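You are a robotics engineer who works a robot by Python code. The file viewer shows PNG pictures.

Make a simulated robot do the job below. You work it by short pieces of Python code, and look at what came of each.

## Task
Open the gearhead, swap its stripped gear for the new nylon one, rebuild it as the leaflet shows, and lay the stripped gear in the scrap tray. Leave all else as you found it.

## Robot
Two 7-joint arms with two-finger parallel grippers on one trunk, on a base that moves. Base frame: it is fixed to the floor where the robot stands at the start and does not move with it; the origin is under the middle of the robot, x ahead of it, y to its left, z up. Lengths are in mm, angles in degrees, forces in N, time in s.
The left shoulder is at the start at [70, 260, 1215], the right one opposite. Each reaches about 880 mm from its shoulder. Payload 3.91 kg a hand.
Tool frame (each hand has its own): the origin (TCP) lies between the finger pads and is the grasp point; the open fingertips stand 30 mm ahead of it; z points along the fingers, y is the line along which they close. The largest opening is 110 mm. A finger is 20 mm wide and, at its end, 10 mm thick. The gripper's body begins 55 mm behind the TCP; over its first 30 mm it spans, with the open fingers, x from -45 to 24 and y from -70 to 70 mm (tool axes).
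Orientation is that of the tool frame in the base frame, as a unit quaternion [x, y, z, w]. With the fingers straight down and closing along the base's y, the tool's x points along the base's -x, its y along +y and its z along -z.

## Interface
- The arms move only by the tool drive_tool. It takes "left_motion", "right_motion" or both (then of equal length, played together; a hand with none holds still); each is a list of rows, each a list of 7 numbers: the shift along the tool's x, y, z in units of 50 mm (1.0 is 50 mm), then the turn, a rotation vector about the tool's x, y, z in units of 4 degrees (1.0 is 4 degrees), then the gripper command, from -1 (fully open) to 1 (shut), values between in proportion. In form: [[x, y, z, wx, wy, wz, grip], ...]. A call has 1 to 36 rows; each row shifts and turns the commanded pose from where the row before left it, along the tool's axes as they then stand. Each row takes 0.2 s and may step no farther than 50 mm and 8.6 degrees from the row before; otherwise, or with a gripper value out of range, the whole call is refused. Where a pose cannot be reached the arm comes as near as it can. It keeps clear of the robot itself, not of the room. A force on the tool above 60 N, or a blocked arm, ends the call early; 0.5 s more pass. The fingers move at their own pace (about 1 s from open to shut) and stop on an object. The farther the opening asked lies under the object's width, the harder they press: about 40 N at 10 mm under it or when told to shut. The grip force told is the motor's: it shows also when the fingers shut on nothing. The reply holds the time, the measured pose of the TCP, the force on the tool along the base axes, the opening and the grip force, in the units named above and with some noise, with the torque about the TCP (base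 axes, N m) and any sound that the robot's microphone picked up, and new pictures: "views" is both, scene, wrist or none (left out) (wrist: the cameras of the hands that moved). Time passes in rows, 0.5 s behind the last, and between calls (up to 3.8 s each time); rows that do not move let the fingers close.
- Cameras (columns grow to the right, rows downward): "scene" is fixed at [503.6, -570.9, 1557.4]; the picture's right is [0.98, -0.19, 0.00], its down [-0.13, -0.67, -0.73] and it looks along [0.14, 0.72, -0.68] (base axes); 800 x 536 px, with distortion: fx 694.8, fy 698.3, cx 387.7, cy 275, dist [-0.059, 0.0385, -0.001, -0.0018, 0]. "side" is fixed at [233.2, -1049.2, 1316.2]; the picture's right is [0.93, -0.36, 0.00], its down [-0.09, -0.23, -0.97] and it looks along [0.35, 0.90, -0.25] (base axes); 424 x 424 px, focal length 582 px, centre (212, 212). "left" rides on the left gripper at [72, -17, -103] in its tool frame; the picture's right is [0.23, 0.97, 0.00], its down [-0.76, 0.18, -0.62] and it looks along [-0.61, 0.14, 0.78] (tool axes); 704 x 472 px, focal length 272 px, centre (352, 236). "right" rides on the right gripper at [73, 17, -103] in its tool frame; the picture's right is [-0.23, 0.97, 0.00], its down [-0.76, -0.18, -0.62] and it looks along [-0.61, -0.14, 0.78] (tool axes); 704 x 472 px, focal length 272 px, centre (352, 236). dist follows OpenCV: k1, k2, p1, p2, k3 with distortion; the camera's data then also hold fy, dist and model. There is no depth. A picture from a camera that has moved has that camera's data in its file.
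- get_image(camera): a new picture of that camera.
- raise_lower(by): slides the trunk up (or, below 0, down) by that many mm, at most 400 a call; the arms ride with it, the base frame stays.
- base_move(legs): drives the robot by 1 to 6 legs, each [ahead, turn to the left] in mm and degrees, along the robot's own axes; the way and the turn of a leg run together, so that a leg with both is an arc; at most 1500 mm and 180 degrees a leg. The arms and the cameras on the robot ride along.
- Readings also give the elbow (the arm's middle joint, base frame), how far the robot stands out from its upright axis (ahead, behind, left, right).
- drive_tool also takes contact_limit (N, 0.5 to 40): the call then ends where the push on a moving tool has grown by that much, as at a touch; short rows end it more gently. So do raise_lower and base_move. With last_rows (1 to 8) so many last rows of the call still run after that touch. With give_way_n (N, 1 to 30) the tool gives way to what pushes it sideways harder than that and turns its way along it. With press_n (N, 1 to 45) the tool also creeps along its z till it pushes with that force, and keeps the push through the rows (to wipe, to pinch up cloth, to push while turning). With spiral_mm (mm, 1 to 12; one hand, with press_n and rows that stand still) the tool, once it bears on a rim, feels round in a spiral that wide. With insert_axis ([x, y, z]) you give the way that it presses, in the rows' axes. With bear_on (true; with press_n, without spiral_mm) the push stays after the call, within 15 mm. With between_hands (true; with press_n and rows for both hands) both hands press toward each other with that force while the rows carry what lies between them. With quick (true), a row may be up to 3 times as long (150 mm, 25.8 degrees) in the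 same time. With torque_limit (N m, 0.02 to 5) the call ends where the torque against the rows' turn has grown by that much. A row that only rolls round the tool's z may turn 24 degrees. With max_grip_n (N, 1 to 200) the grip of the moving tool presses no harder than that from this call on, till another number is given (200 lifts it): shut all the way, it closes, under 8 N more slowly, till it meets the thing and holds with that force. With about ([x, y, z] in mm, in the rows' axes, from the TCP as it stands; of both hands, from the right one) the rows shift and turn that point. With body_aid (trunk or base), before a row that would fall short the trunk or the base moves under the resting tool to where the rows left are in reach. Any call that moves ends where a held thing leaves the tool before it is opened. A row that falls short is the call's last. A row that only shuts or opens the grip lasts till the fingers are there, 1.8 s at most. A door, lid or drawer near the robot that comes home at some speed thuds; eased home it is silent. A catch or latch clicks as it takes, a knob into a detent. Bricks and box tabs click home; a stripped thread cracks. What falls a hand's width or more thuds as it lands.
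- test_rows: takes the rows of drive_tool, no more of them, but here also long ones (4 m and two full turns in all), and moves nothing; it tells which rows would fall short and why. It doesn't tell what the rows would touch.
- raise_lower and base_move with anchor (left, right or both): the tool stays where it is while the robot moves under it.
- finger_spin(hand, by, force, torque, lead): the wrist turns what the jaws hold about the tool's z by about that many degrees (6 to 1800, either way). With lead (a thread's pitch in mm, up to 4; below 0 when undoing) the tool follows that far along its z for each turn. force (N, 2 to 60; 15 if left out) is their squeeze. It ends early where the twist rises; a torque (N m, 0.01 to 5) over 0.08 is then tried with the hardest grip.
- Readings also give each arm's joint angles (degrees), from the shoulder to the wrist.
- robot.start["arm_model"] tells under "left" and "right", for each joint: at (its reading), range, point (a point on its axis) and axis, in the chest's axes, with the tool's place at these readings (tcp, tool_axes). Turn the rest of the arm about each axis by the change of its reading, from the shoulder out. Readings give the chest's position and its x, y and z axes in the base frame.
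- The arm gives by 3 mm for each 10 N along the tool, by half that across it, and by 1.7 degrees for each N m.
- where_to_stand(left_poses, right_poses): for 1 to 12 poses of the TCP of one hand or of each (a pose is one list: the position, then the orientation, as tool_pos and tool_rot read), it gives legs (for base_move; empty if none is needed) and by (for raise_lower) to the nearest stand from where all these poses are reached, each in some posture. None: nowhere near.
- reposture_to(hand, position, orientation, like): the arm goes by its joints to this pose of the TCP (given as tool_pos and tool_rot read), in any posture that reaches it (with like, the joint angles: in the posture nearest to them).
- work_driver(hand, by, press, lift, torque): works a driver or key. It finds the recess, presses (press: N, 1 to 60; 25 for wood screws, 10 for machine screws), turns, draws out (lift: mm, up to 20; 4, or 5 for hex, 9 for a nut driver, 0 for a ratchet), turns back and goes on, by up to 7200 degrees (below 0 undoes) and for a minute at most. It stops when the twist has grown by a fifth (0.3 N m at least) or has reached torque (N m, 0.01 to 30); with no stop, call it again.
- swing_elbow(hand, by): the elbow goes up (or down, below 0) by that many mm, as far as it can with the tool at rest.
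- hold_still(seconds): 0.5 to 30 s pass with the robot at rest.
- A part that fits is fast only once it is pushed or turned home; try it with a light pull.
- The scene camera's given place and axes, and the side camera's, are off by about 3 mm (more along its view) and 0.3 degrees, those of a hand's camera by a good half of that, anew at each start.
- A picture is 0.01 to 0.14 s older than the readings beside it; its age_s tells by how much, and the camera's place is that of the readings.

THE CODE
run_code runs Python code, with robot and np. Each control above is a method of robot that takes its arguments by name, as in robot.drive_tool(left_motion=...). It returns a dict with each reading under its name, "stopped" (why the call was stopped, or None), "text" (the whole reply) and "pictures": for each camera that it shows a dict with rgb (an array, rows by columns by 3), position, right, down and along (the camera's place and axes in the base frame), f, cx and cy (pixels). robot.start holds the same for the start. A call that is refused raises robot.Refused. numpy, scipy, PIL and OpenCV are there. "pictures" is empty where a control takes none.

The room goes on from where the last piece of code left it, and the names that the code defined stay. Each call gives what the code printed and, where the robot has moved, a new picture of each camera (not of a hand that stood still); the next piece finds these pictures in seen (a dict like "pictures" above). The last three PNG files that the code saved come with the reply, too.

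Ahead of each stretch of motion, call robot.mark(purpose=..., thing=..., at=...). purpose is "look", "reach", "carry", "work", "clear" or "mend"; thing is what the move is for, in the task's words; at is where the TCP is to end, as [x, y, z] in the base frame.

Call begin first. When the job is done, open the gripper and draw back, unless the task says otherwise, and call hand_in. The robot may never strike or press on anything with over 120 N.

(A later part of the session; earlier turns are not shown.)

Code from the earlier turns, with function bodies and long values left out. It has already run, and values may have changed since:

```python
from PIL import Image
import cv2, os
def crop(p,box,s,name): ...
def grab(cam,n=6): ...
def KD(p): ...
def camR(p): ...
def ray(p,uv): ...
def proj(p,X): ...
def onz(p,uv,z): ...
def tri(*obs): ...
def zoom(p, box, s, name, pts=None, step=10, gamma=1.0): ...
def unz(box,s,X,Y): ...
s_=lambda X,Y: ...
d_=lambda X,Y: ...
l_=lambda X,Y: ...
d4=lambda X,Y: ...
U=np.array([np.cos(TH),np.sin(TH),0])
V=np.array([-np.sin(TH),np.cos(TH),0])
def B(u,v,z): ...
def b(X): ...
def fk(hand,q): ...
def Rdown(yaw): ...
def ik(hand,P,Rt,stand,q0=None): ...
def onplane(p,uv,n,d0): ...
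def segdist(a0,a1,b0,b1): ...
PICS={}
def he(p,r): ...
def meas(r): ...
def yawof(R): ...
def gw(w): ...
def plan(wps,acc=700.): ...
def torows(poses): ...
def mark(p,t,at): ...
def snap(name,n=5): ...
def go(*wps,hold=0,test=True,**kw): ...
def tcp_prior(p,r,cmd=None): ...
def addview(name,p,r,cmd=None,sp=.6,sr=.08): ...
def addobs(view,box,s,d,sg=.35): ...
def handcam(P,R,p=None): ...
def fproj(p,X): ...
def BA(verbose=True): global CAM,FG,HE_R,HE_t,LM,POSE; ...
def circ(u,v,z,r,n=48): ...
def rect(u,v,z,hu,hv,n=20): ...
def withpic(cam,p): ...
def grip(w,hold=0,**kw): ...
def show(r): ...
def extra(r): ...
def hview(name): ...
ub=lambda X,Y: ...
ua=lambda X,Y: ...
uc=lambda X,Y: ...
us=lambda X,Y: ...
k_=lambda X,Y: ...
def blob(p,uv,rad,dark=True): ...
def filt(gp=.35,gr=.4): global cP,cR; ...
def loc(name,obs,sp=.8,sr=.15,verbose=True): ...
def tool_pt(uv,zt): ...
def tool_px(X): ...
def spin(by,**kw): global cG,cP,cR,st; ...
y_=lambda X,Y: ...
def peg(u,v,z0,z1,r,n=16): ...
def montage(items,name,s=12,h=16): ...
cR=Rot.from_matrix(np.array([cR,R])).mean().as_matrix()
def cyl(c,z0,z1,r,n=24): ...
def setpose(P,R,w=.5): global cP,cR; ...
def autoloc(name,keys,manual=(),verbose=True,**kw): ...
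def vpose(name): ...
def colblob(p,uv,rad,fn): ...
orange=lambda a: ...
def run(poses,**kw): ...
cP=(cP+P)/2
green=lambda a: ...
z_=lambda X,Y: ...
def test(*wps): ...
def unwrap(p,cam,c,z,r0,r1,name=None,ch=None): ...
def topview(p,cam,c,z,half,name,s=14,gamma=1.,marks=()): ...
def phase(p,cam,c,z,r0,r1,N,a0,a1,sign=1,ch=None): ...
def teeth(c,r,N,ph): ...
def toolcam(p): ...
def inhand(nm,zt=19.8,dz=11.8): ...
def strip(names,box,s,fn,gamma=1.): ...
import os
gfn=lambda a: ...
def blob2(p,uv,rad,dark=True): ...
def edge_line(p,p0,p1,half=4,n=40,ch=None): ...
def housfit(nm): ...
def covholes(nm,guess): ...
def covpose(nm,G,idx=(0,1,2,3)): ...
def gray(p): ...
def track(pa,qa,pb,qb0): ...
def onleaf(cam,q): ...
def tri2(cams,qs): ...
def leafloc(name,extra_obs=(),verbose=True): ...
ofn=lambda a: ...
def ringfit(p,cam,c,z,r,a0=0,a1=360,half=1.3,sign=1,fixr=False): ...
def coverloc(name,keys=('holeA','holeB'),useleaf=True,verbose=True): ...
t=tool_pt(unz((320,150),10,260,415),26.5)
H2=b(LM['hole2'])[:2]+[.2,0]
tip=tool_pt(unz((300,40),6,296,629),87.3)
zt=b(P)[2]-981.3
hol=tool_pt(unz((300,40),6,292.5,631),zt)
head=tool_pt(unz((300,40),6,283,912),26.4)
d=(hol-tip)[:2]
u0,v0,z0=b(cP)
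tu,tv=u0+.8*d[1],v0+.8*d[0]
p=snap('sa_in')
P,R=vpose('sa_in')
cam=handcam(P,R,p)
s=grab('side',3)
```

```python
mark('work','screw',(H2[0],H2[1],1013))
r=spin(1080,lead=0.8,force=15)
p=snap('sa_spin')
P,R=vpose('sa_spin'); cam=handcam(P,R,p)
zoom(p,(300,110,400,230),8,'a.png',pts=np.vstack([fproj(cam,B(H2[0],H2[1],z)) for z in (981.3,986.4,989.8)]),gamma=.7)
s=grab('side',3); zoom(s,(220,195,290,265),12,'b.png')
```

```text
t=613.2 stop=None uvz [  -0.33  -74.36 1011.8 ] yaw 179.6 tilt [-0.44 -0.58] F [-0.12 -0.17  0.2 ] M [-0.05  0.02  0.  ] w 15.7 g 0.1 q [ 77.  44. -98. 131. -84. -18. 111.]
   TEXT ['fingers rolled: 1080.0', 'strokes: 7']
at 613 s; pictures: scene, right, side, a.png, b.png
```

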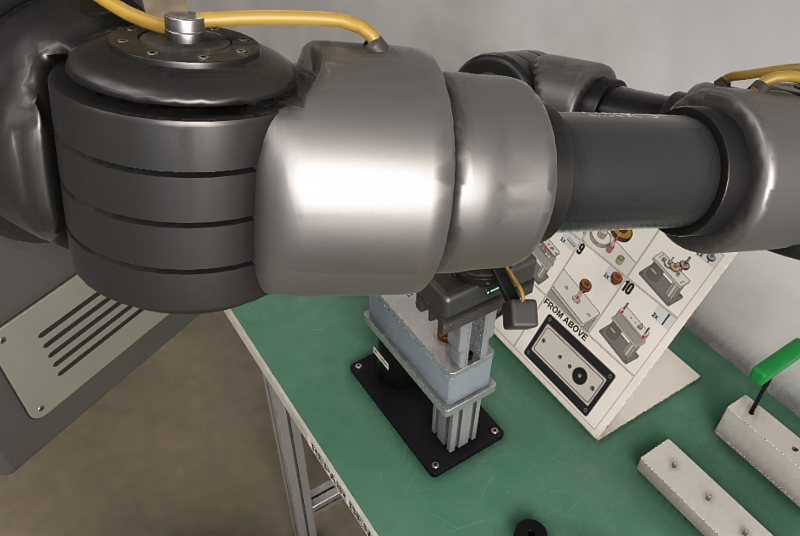

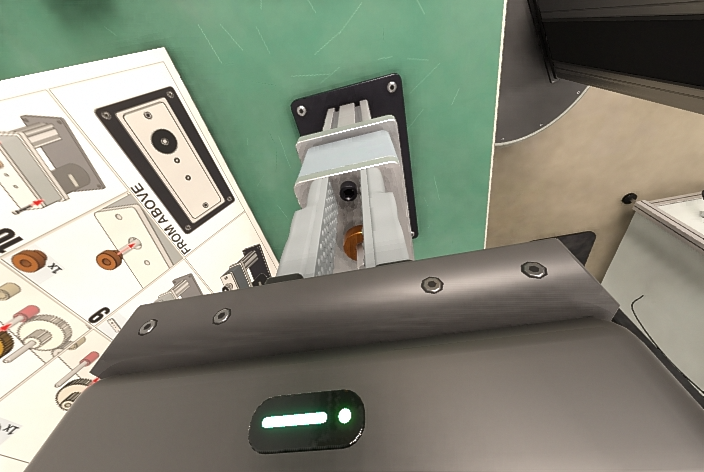

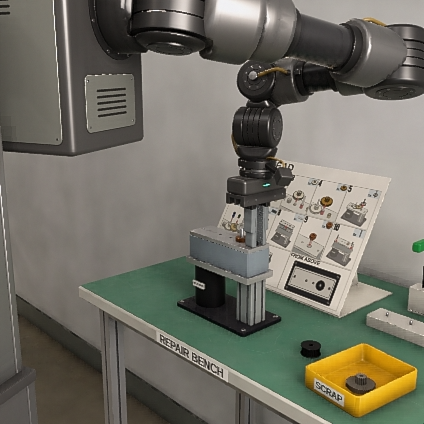

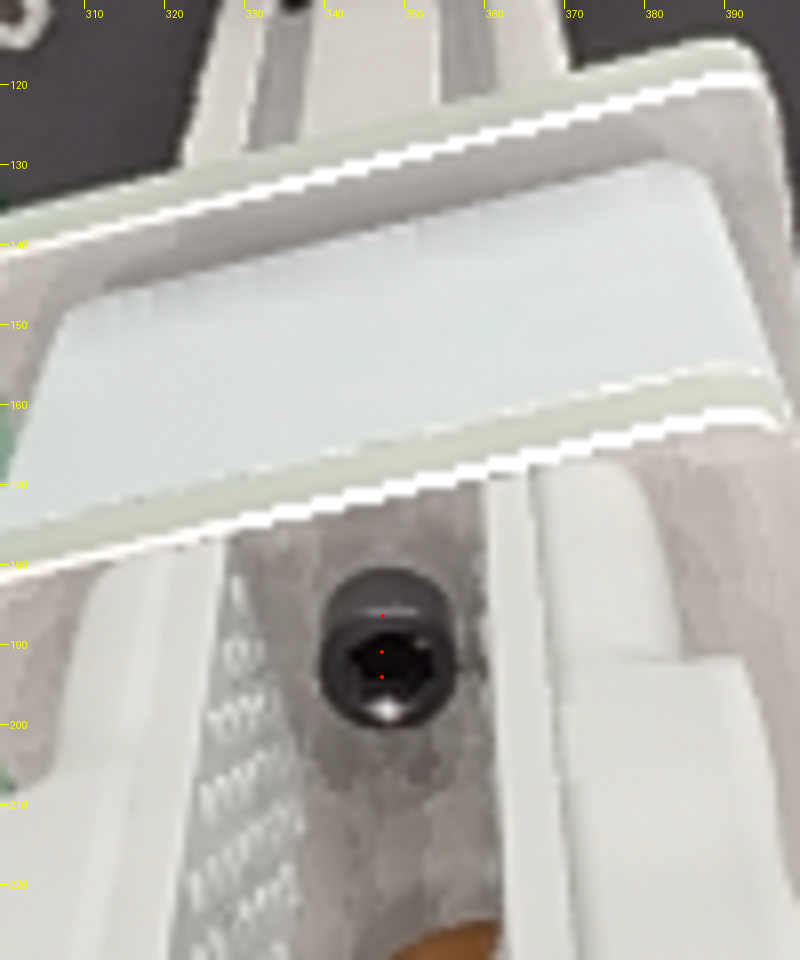

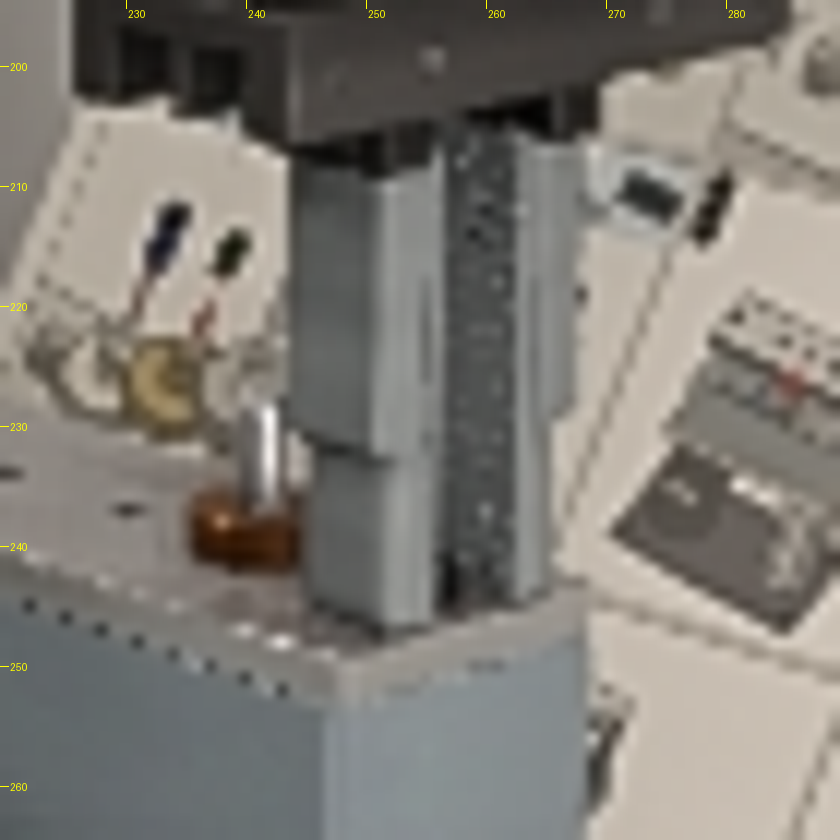

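```python
u0,v0,z0=b(cP); y0=yawof(cR); YE=360. if y0>0 else 0.
SB=np.array([298.2,-365.4])
mark('clear','screw',(u0,v0,1060)); 
wps=[dict(p=(u0,v0,1030),keep=True,v=80),dict(p=(u0,v0,1068),yaw=YE-165,r=16,w=18),dict(p=(200,-345,1065),yaw=YE-25,r=60),dict(p=(SB[0],SB[1]-2,1030),yaw=YE,r=40),dict(p=(SB[0],SB[1],940),yaw=YE,v=140),dict(p=(SB[0],SB[1],930),yaw=YE,v=25)]
test(*wps)
mark('reach','screw',(SB[0],SB[1],913))
r=go(*wps)
p=snap('sb_pre')
zoom(p,(300,110,400,230),8,'a.png',gamma=.6)
s=grab('side',6); s0=robot.start['pictures']['side']
zoom(s,(225,222,275,258),16,'t.png'); A_=np.array(Image.open('t.png')); zoom(s0,(225,222,275,258),16,'t.png'); Image.fromarray(np.hstack([A_,np.array(Image.open('t.png'))])).save('b.png')
s=grab('scene',6); s0=robot.start['pictures']['scene']
zoom(s,(445,335,495,380),16,'t.png'); A_=np.array(Image.open('t.png')); zoom(s0,(445,335,495,380),16,'t.png'); Image.fromarray(np.hstack([A_,np.array(Image.open('t.png'))])).save('c.png'); os.remove('t.png')
```

```text
30 every row is in reach
t=619.6 stop=None uvz [ 298.5  -367.75  930.4 ] yaw 0.0 tilt [-0.03 -0.16] F [-0.41  0.05  0.4 ] M [0.03 0.02 0.01] w 17.8 g 0.1 q [  77.   47. -133.   34.  -47.   34. -151.]
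   rows 30 meas-cmd [ 0.3  -2.35  0.4 ] rot [-0.16  0.03  0.05] cmd [ 298.2 -365.4  930. ]
at 620 s; pictures: scene, right, side, a.png, b.png, c.png
```

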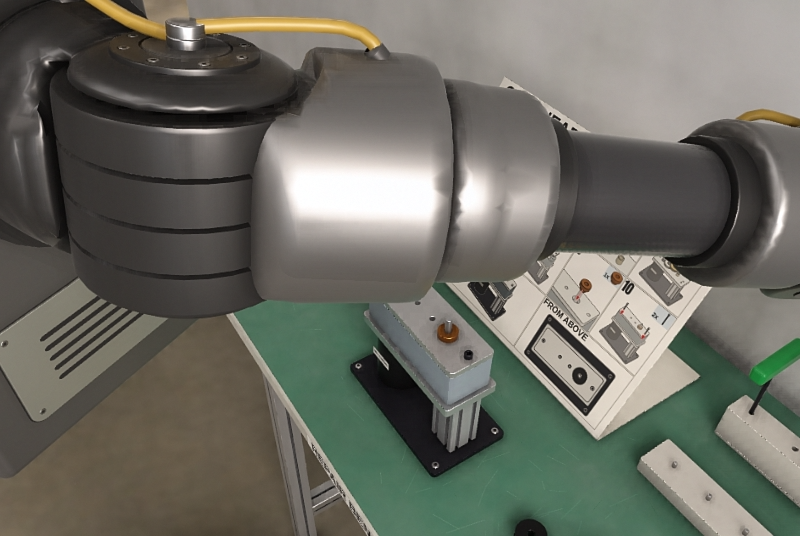

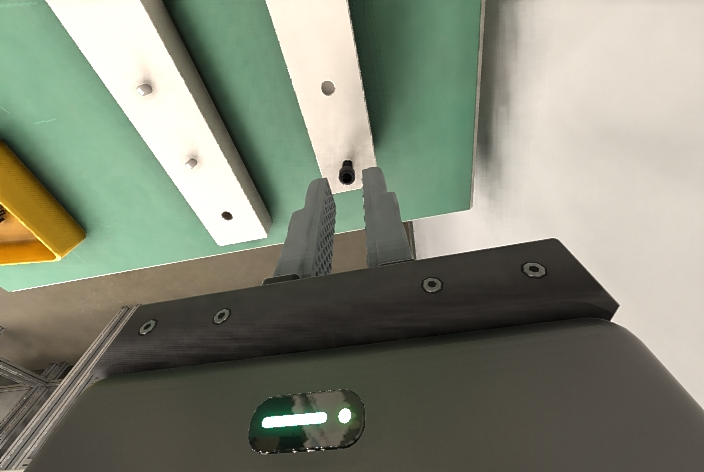

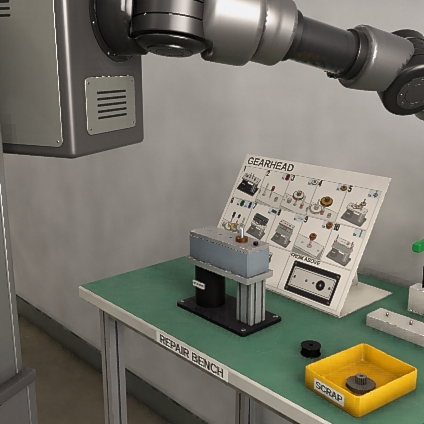

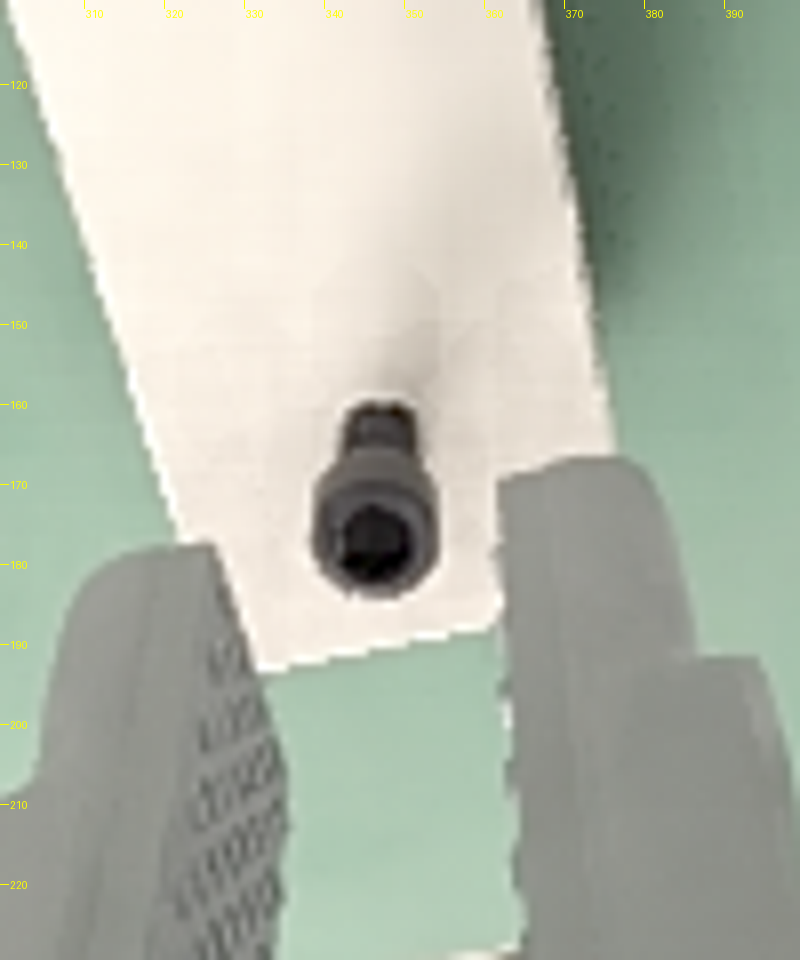

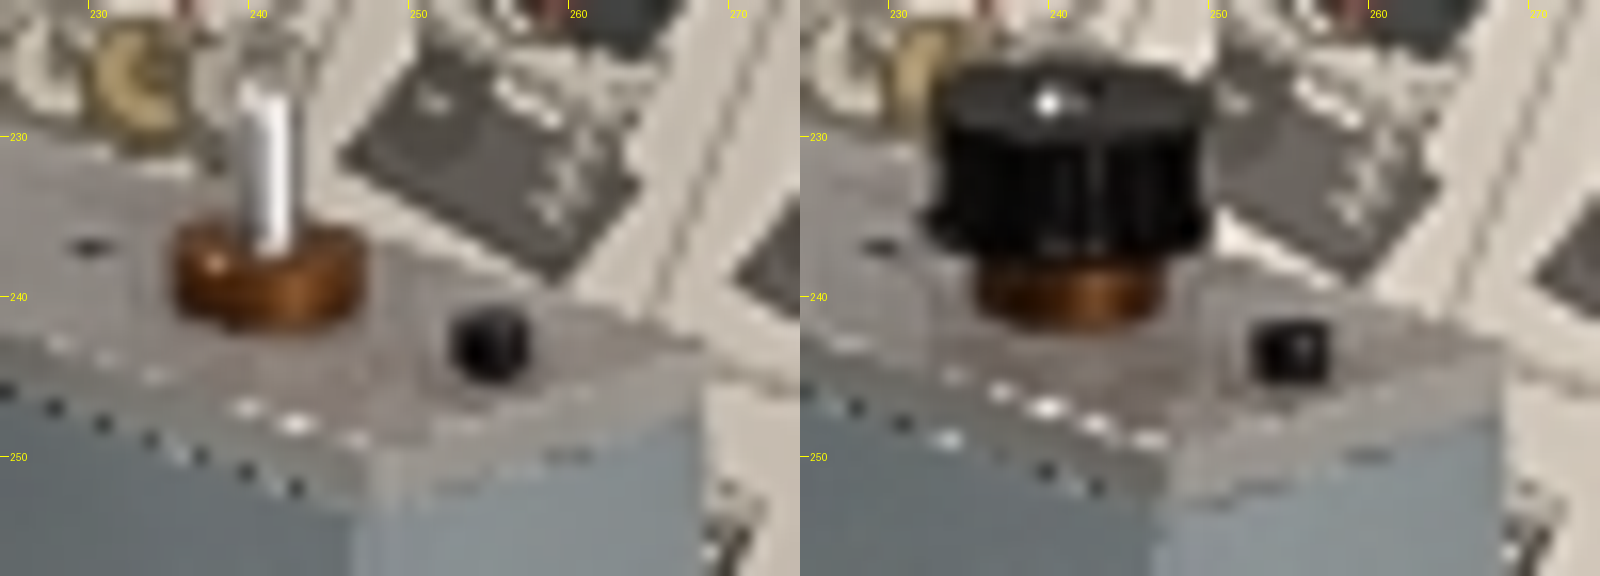

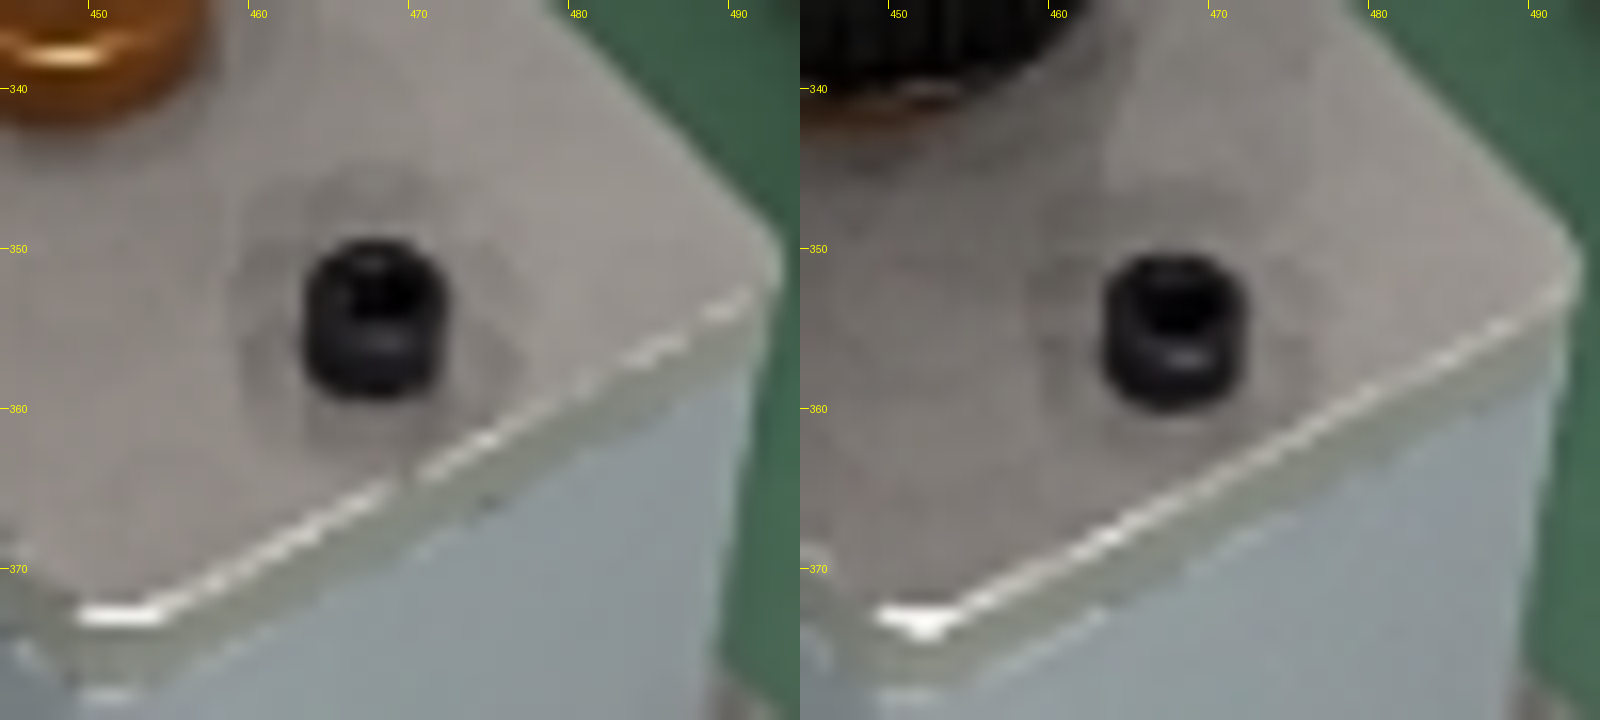

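```python
P,R=vpose('sb_pre'); cam=handcam(P,R,PICS['sb_pre'][0]); c=b(onz(cam,unz((300,110),8,376,541),887.6)); print(b(P),c)
setpose(cP+.75*(P-cP),R)
r=go(dict(p=(c[0],c[1],920),yaw=0,v=40),dict(p=(c[0],c[1],913.5),yaw=0,v=20),contact_limit=4)
p=snap('sb_low')
def headpx(p,guess=(347,192)):
    # head outline: centre of the top face from the lower rim and the width
    g=p['rgb'].astype(float).mean(2); x0=int(guess[0]); sub=cv2.resize(g[170:215,x0-13:x0+14],None,fx=8,fy=8,interpolation=cv2.INTER_CUBIC); m=(sub<110).astype(np.uint8)
    n,lab=cv2.connectedComponents(m); m=lab==lab[int((guess[1]-170)*8),13*8]; ys,xs=np.nonzero(m); yb=ys.max(); row=m[yb-62]; xs=np.nonzero(row)[0]
    return np.array([x0-13+(xs.min()+xs.max()+1)/16-.5,170+(yb+1)/8-.5-7.7]),(xs.max()-xs.min()+1)/8
q,w_=headpx(p); t=tool_pt(q,b(vpose('sb_low')[0])[2]-887.6); print(q,w_,t,headpx(PICS['sa_low'][0]))
strip(['sb_low','s1_rel'],(320,150,380,220),10,'a.png',gamma=.6); os.remove('t.png')
```

```text
[ 298.32 -367.75  930.17] [ 297.47 -366.85  887.6 ]
t=620.9 stop=None uvz [ 299.03 -366.13  915.  ] yaw 0.0 tilt [-0.03 -0.16] F [-0.15  0.17 -0.1 ] M [ 0.01 -0.01  0.01] w 17.8 g 0.1 q [  74.   45. -131.   30.  -47.   35. -152.]
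   rows 4 meas-cmd [1.56 0.72 1.5 ] rot [-0.16  0.03  0.05] cmd [ 297.47 -366.85  913.5 ]
[347.44 191.43] 17.625 [-0.16 -0.35 27.54] (array([345.5 , 191.05]), np.float64(17.5))
at 621 s; pictures: scene, right, side, a.png
```

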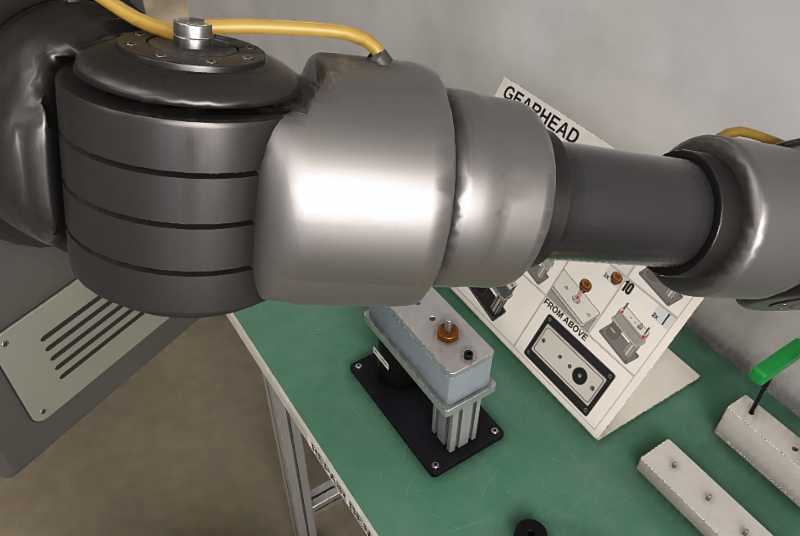

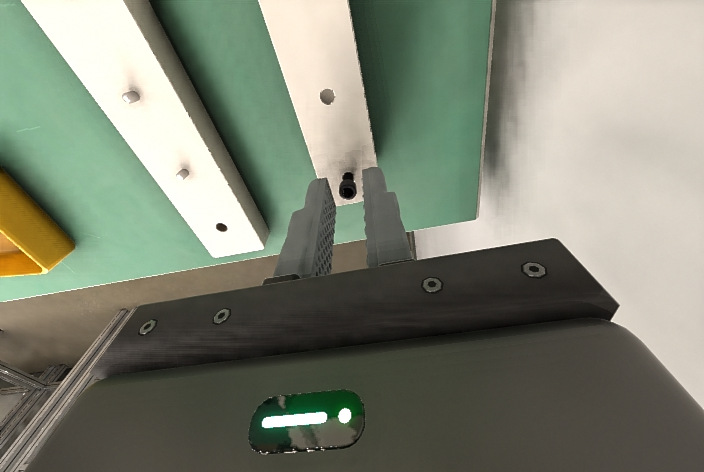

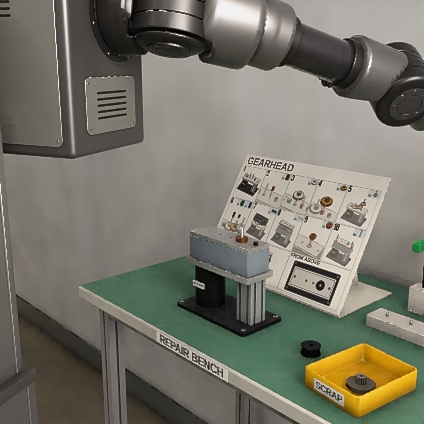

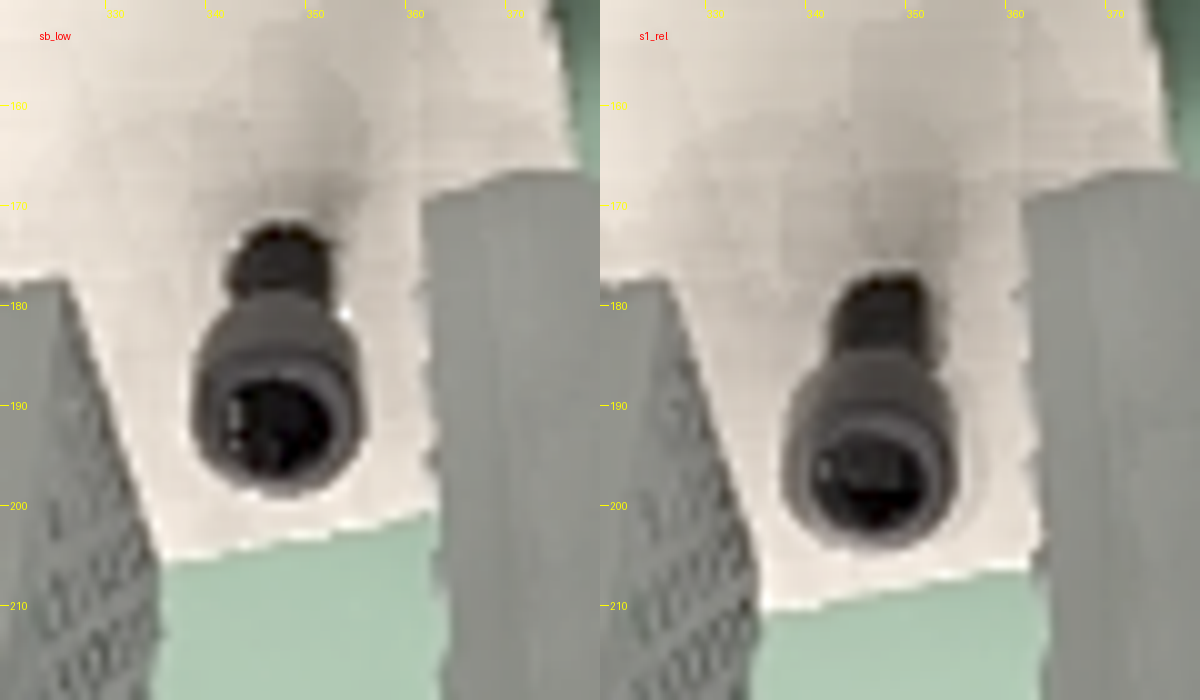

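```python
r=run([(cP-np.array([0,0,.8]),cR,gw(13))])
r=grip(0,max_grip_n=200)
assert 7.5<r['right_width']<9.5
p=snap('sb_grip',3)
u0,v0,z0=b(cP); H1=b(LM['hole1'])[:2]+[.2,0]
mark('carry','screw',(H1[0],H1[1],1016))
r=go(dict(p=(u0,v0,z0+50),keep=True,v=60),dict(p=(u0,v0,1040),yaw=0,r=35),dict(p=(190,-310,1095),yaw=0,r=60),dict(p=(45,-20,1118),yaw=0,r=50),dict(p=(H1[0],H1[1]-.6,1112),yaw=0,r=16),dict(p=(H1[0],H1[1]-.6,1086),yaw=0,v=70),dict(p=(H1[0],H1[1]-.6,1076.5),yaw=0,v=20),hold=1)
p=snap('sb_hole')
P,R=vpose('sb_hole'); cam=handcam(P,R,p)
zoom(p,(315,125,385,215),10,'a.png',pts=np.vstack([fproj(cam,LM[k]) for k in ['holeA','hole1']]),gamma=.8)
s=grab('side',3); zoom(s,(165,170,235,245),12,'b.png')
s=grab('scene',3); zoom(s,(355,200,435,300),9,'c.png')
```

```text
t=621.5 stop=None uvz [ 297.97 -365.83  914.3 ] yaw 0.1 tilt [0.22 0.29] F [-0.63  0.03 -0.5 ] M [0.01 0.01 0.01] w 12.5 g 0.1 q [  74.   46. -130.   31.  -46.   35. -152.]
   rows 1 meas-cmd [0.5  1.03 1.6 ] rot [ 0.29 -0.22  0.14] cmd [ 297.47 -366.85  912.7 ]
t=622.1 stop=None uvz [ 297.87 -365.79  914.  ] yaw 0.1 tilt [0.15 0.38] F [0.19 0.16 0.34] M [-0.01  0.01 -0.02] w 8.2 g 39.5 q [  74.   45. -131.   31.  -46.   35. -152.]
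   rows 1 meas-cmd [0.4  1.06 1.3 ] rot [ 0.38 -0.15  0.14] cmd [ 297.47 -366.85  912.7 ]
t=627.5 stop=None uvz [  -0.51   75.22 1076.9 ] yaw 0.0 tilt [0.03 0.16] F [ 0.21 -0.3   0.  ] M [-0.01  0.01 -0.01] w 8.2 g 39.8 q [ 100.   18. -114.  121.  -68.   -2.  -56.]
   rows 26 meas-cmd [-0.21  1.72  0.4 ] rot [ 0.16 -0.03  0.05] cmd [  -0.3   73.5 1076.5]
at 627 s; pictures: scene, right, side, a.png, b.png, c.png
```

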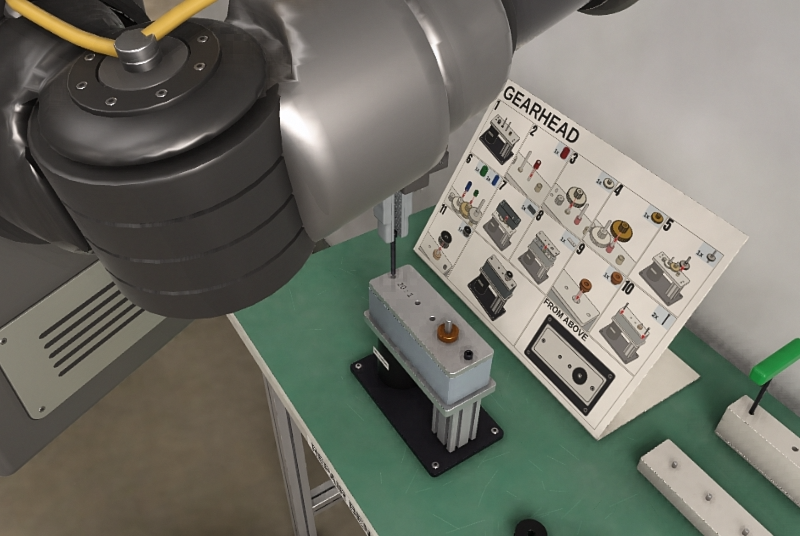

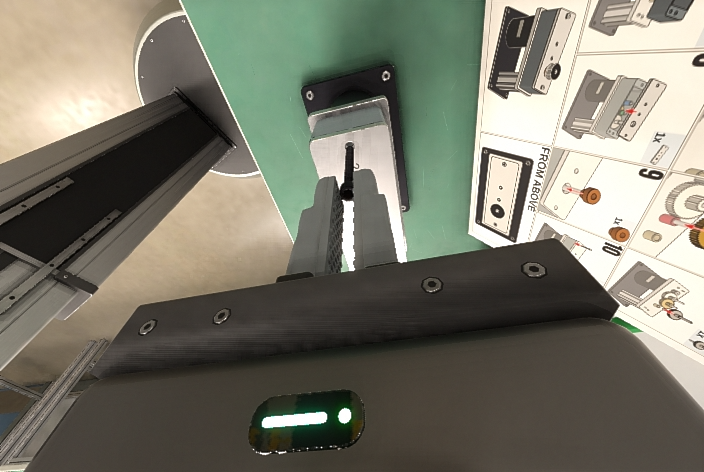

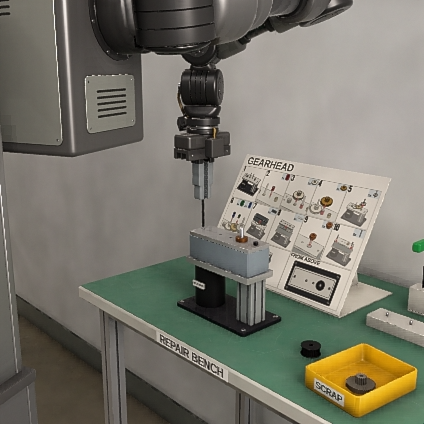

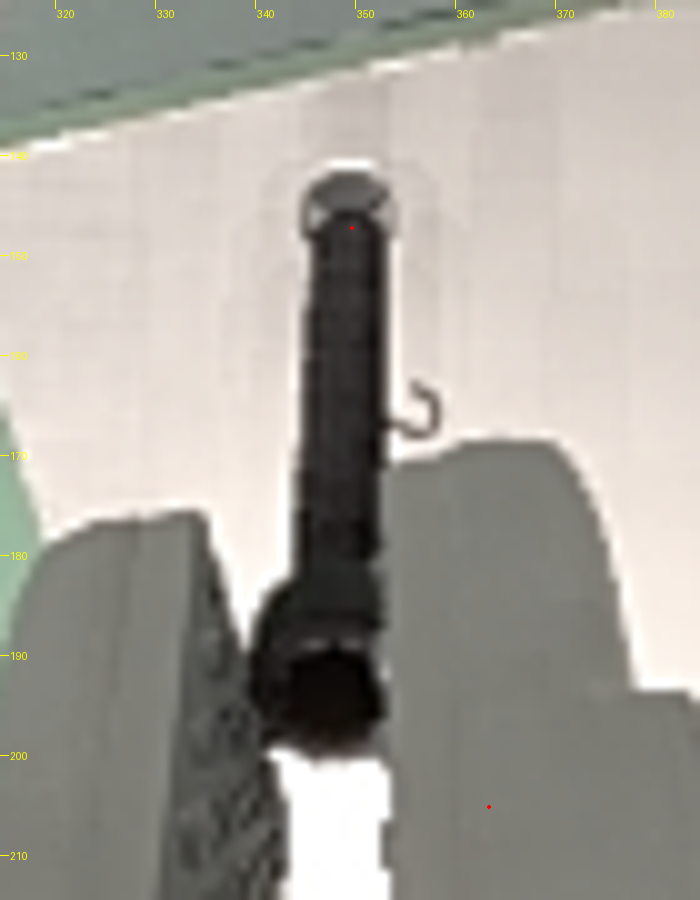

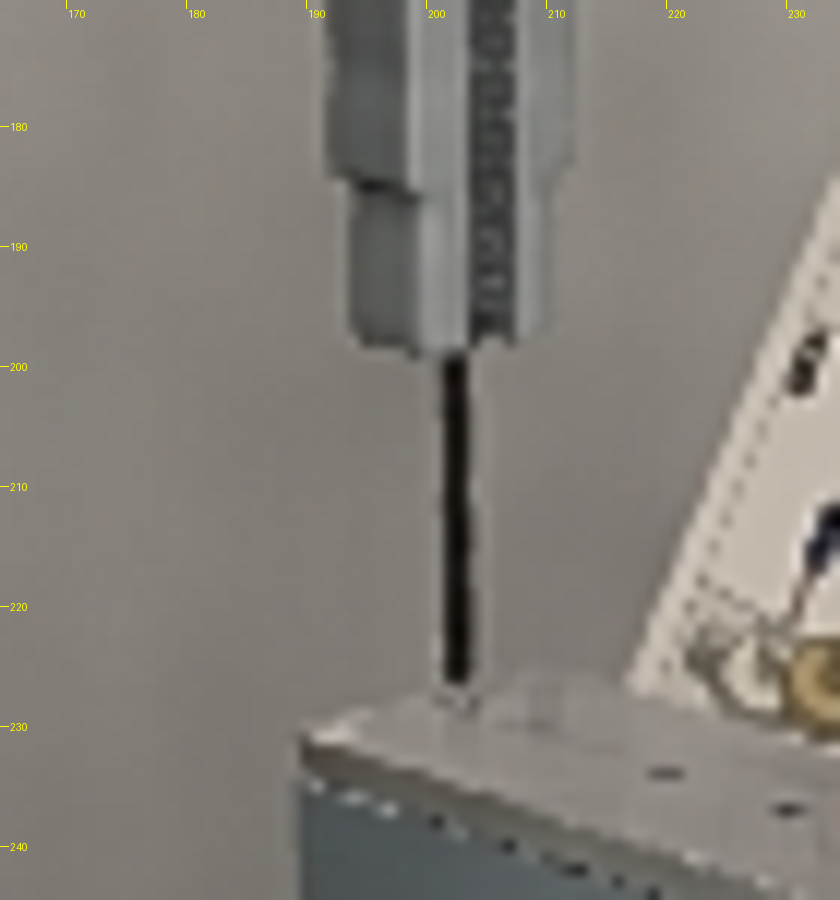

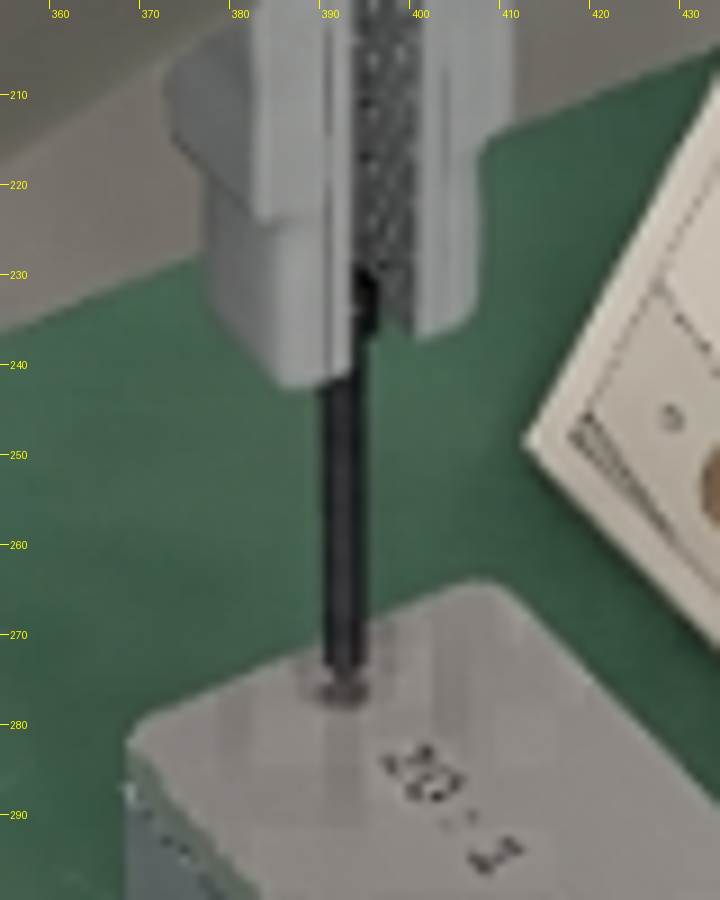

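```python
bx6=(315,125)
tip=tool_pt(unz(bx6,10,350,209),87.0); tip[:2]-=2.1*np.array([.974,.227]); 
zt=b(P)[2]-981.3; hol=tool_pt(unz(bx6,10,350,217),zt); print(tip,hol)
d=(hol-tip)[:2]; u0,v0,z0=b(cP); tu,tv=u0+.8*d[1],v0+.8*d[0]; print(tu,tv)
r=go(dict(p=(tu,tv,z0-2),keep=True,v=8),dict(p=(tu,tv,1064),keep=True,v=12),dict(p=(tu,tv,1024),keep=True,v=25),dict(p=(tu,tv,1012.5),keep=True,v=10),contact_limit=3)
p=snap('sb_in')
P,R=vpose('sb_in'); cam=handcam(P,R,p); print(b(P))
zoom(p,(300,110,400,230),8,'a.png',pts=np.vstack([fproj(cam,B(H1[0],H1[1],z)) for z in (981.3,986.4,989.8)]),gamma=.7)
```

```text
[ 1.03  0.69 87.  ] [-0.58  0.25 95.6 ]
-0.654621430450878 72.21352631947758
t=632.0 stop=stopped in row 20 (right hand): the force on the tool changed by as much as was asked; the commanded pose now lies on the row's line, as far along as the tool got uvz [   0.22   74.08 1017.  ] yaw 0.0 tilt [0.19 0.13] F [-0.63  0.03  1.1 ] M [0.01 0.03 0.01] w 8.3 g 40.0 q [  92.   18. -117.  116.  -65.   -9.  -60.]
   rows 20 meas-cmd [0.88 1.87 4.5 ] rot [ 0.13 -0.19  0.05] cmd [  -0.65   72.21 1017.  ]
   TEXT ["stopped in row 20 (right hand): the force on the tool changed by as much as was asked; the commanded pose now lies on the row's line, as far along as the tool got"]
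[  -0.25   74.28 1017.06]
at 632 s; pictures: scene, right, side, a.png
```

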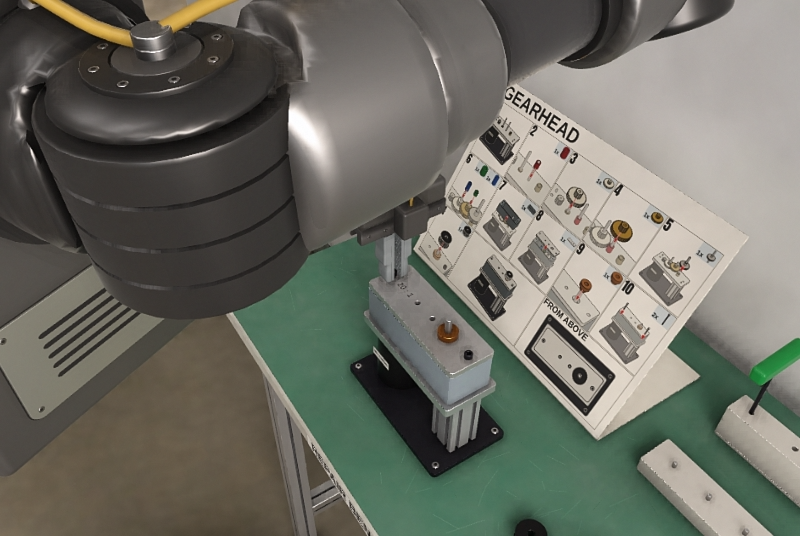

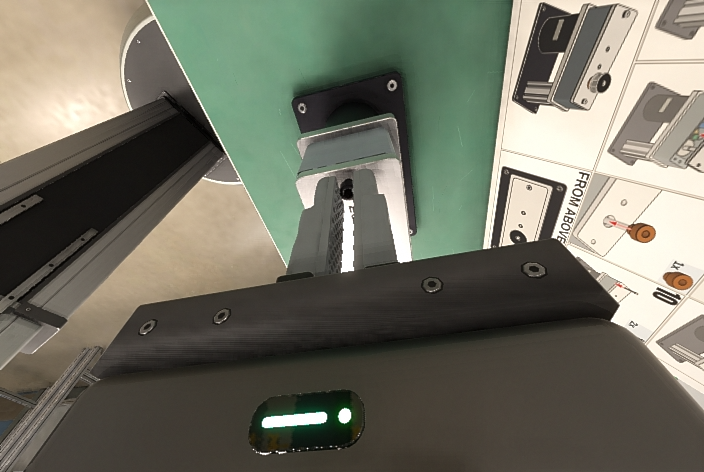

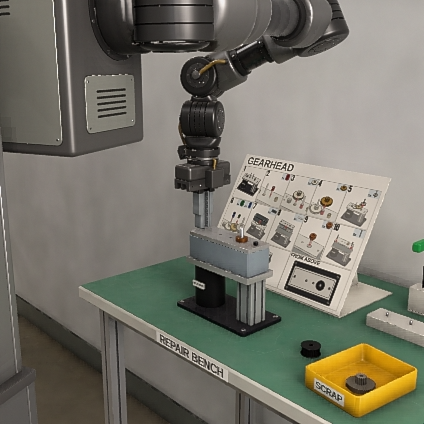

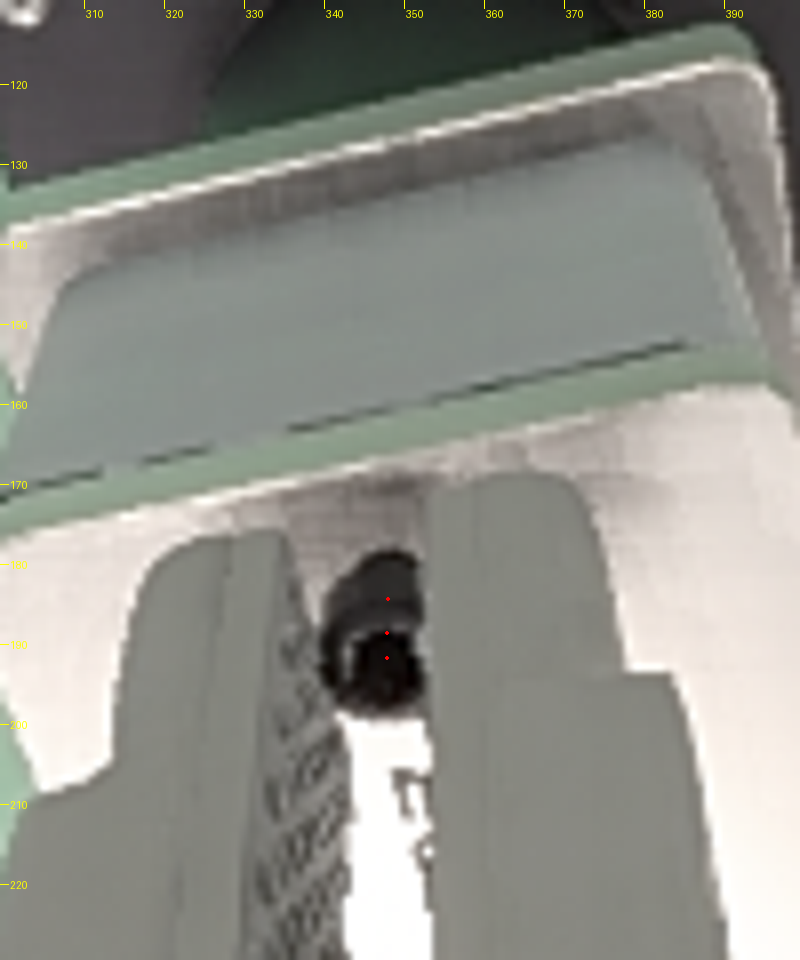

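```python
mark('work','screw',(H1[0],H1[1],1014.5))
r=spin(990,lead=0.8,force=15)
p=snap('sb_spin')
P,R=vpose('sb_spin'); cam=handcam(P,R,p)
zoom(p,(300,110,400,230),8,'a.png',pts=np.vstack([fproj(cam,B(H1[0],H1[1],z)) for z in (981.3,986.4,989.8)]),gamma=.7)
for n in ['key_pre','key_open','key_grip','key_back','key_in','key_rel']:
    P_,R_=vpose(n); print(n,b(P_),round(yawof(R_),2),np.degrees([R_[:,2]@U,R_[:,2]@V]),PICS[n][1]['right_width'],PICS[n][1]['right_grip_force'])
Image.fromarray(np.vstack([np.hstack([PICS[a][0]['rgb'][:300] for a in row]) for row in [['key_pre','key_open'],['key_grip','key_s1'],['key_in','key_rel']]])).save('b.png')
```

```text
t=687.9 stop=None uvz [  -0.86   74.61 1013.2 ] yaw -91.4 tilt [0.38 0.74] F [-0.19 -0.26 -0.81] M [ 0.02  0.02 -0.02] w 15.9 g 0.1 q [ 79.  22. -97. 115. -84. -15.  28.]
   TEXT ['fingers rolled: 990.0', 'strokes: 7']
key_pre [ 299.11 -259.26 1020.77] -89.76 [0.04 0.2 ] 40.1 0.0
key_open [ 299.46 -262.68  962.7 ] -90.16 [0.01 0.2 ] 40.1 0.0
key_grip [ 299.65 -262.76  962.3 ] -90.16 [0.02 0.2 ] 17.4 39.7
key_back [ 296.95 -262.49 1017.88] -90.17 [ 0.31 -0.23] 17.4 40.5
key_in [ 300.26 -261.04  963.41] -90.2 [-0.11 -0.22] 17.4 39.7
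key_rel [ 300.52 -261.29  963.05] -90.2 [-0.12 -0.22] 34.3 0.1
at 688 s; pictures: scene, right, side, a.png, b.png
```

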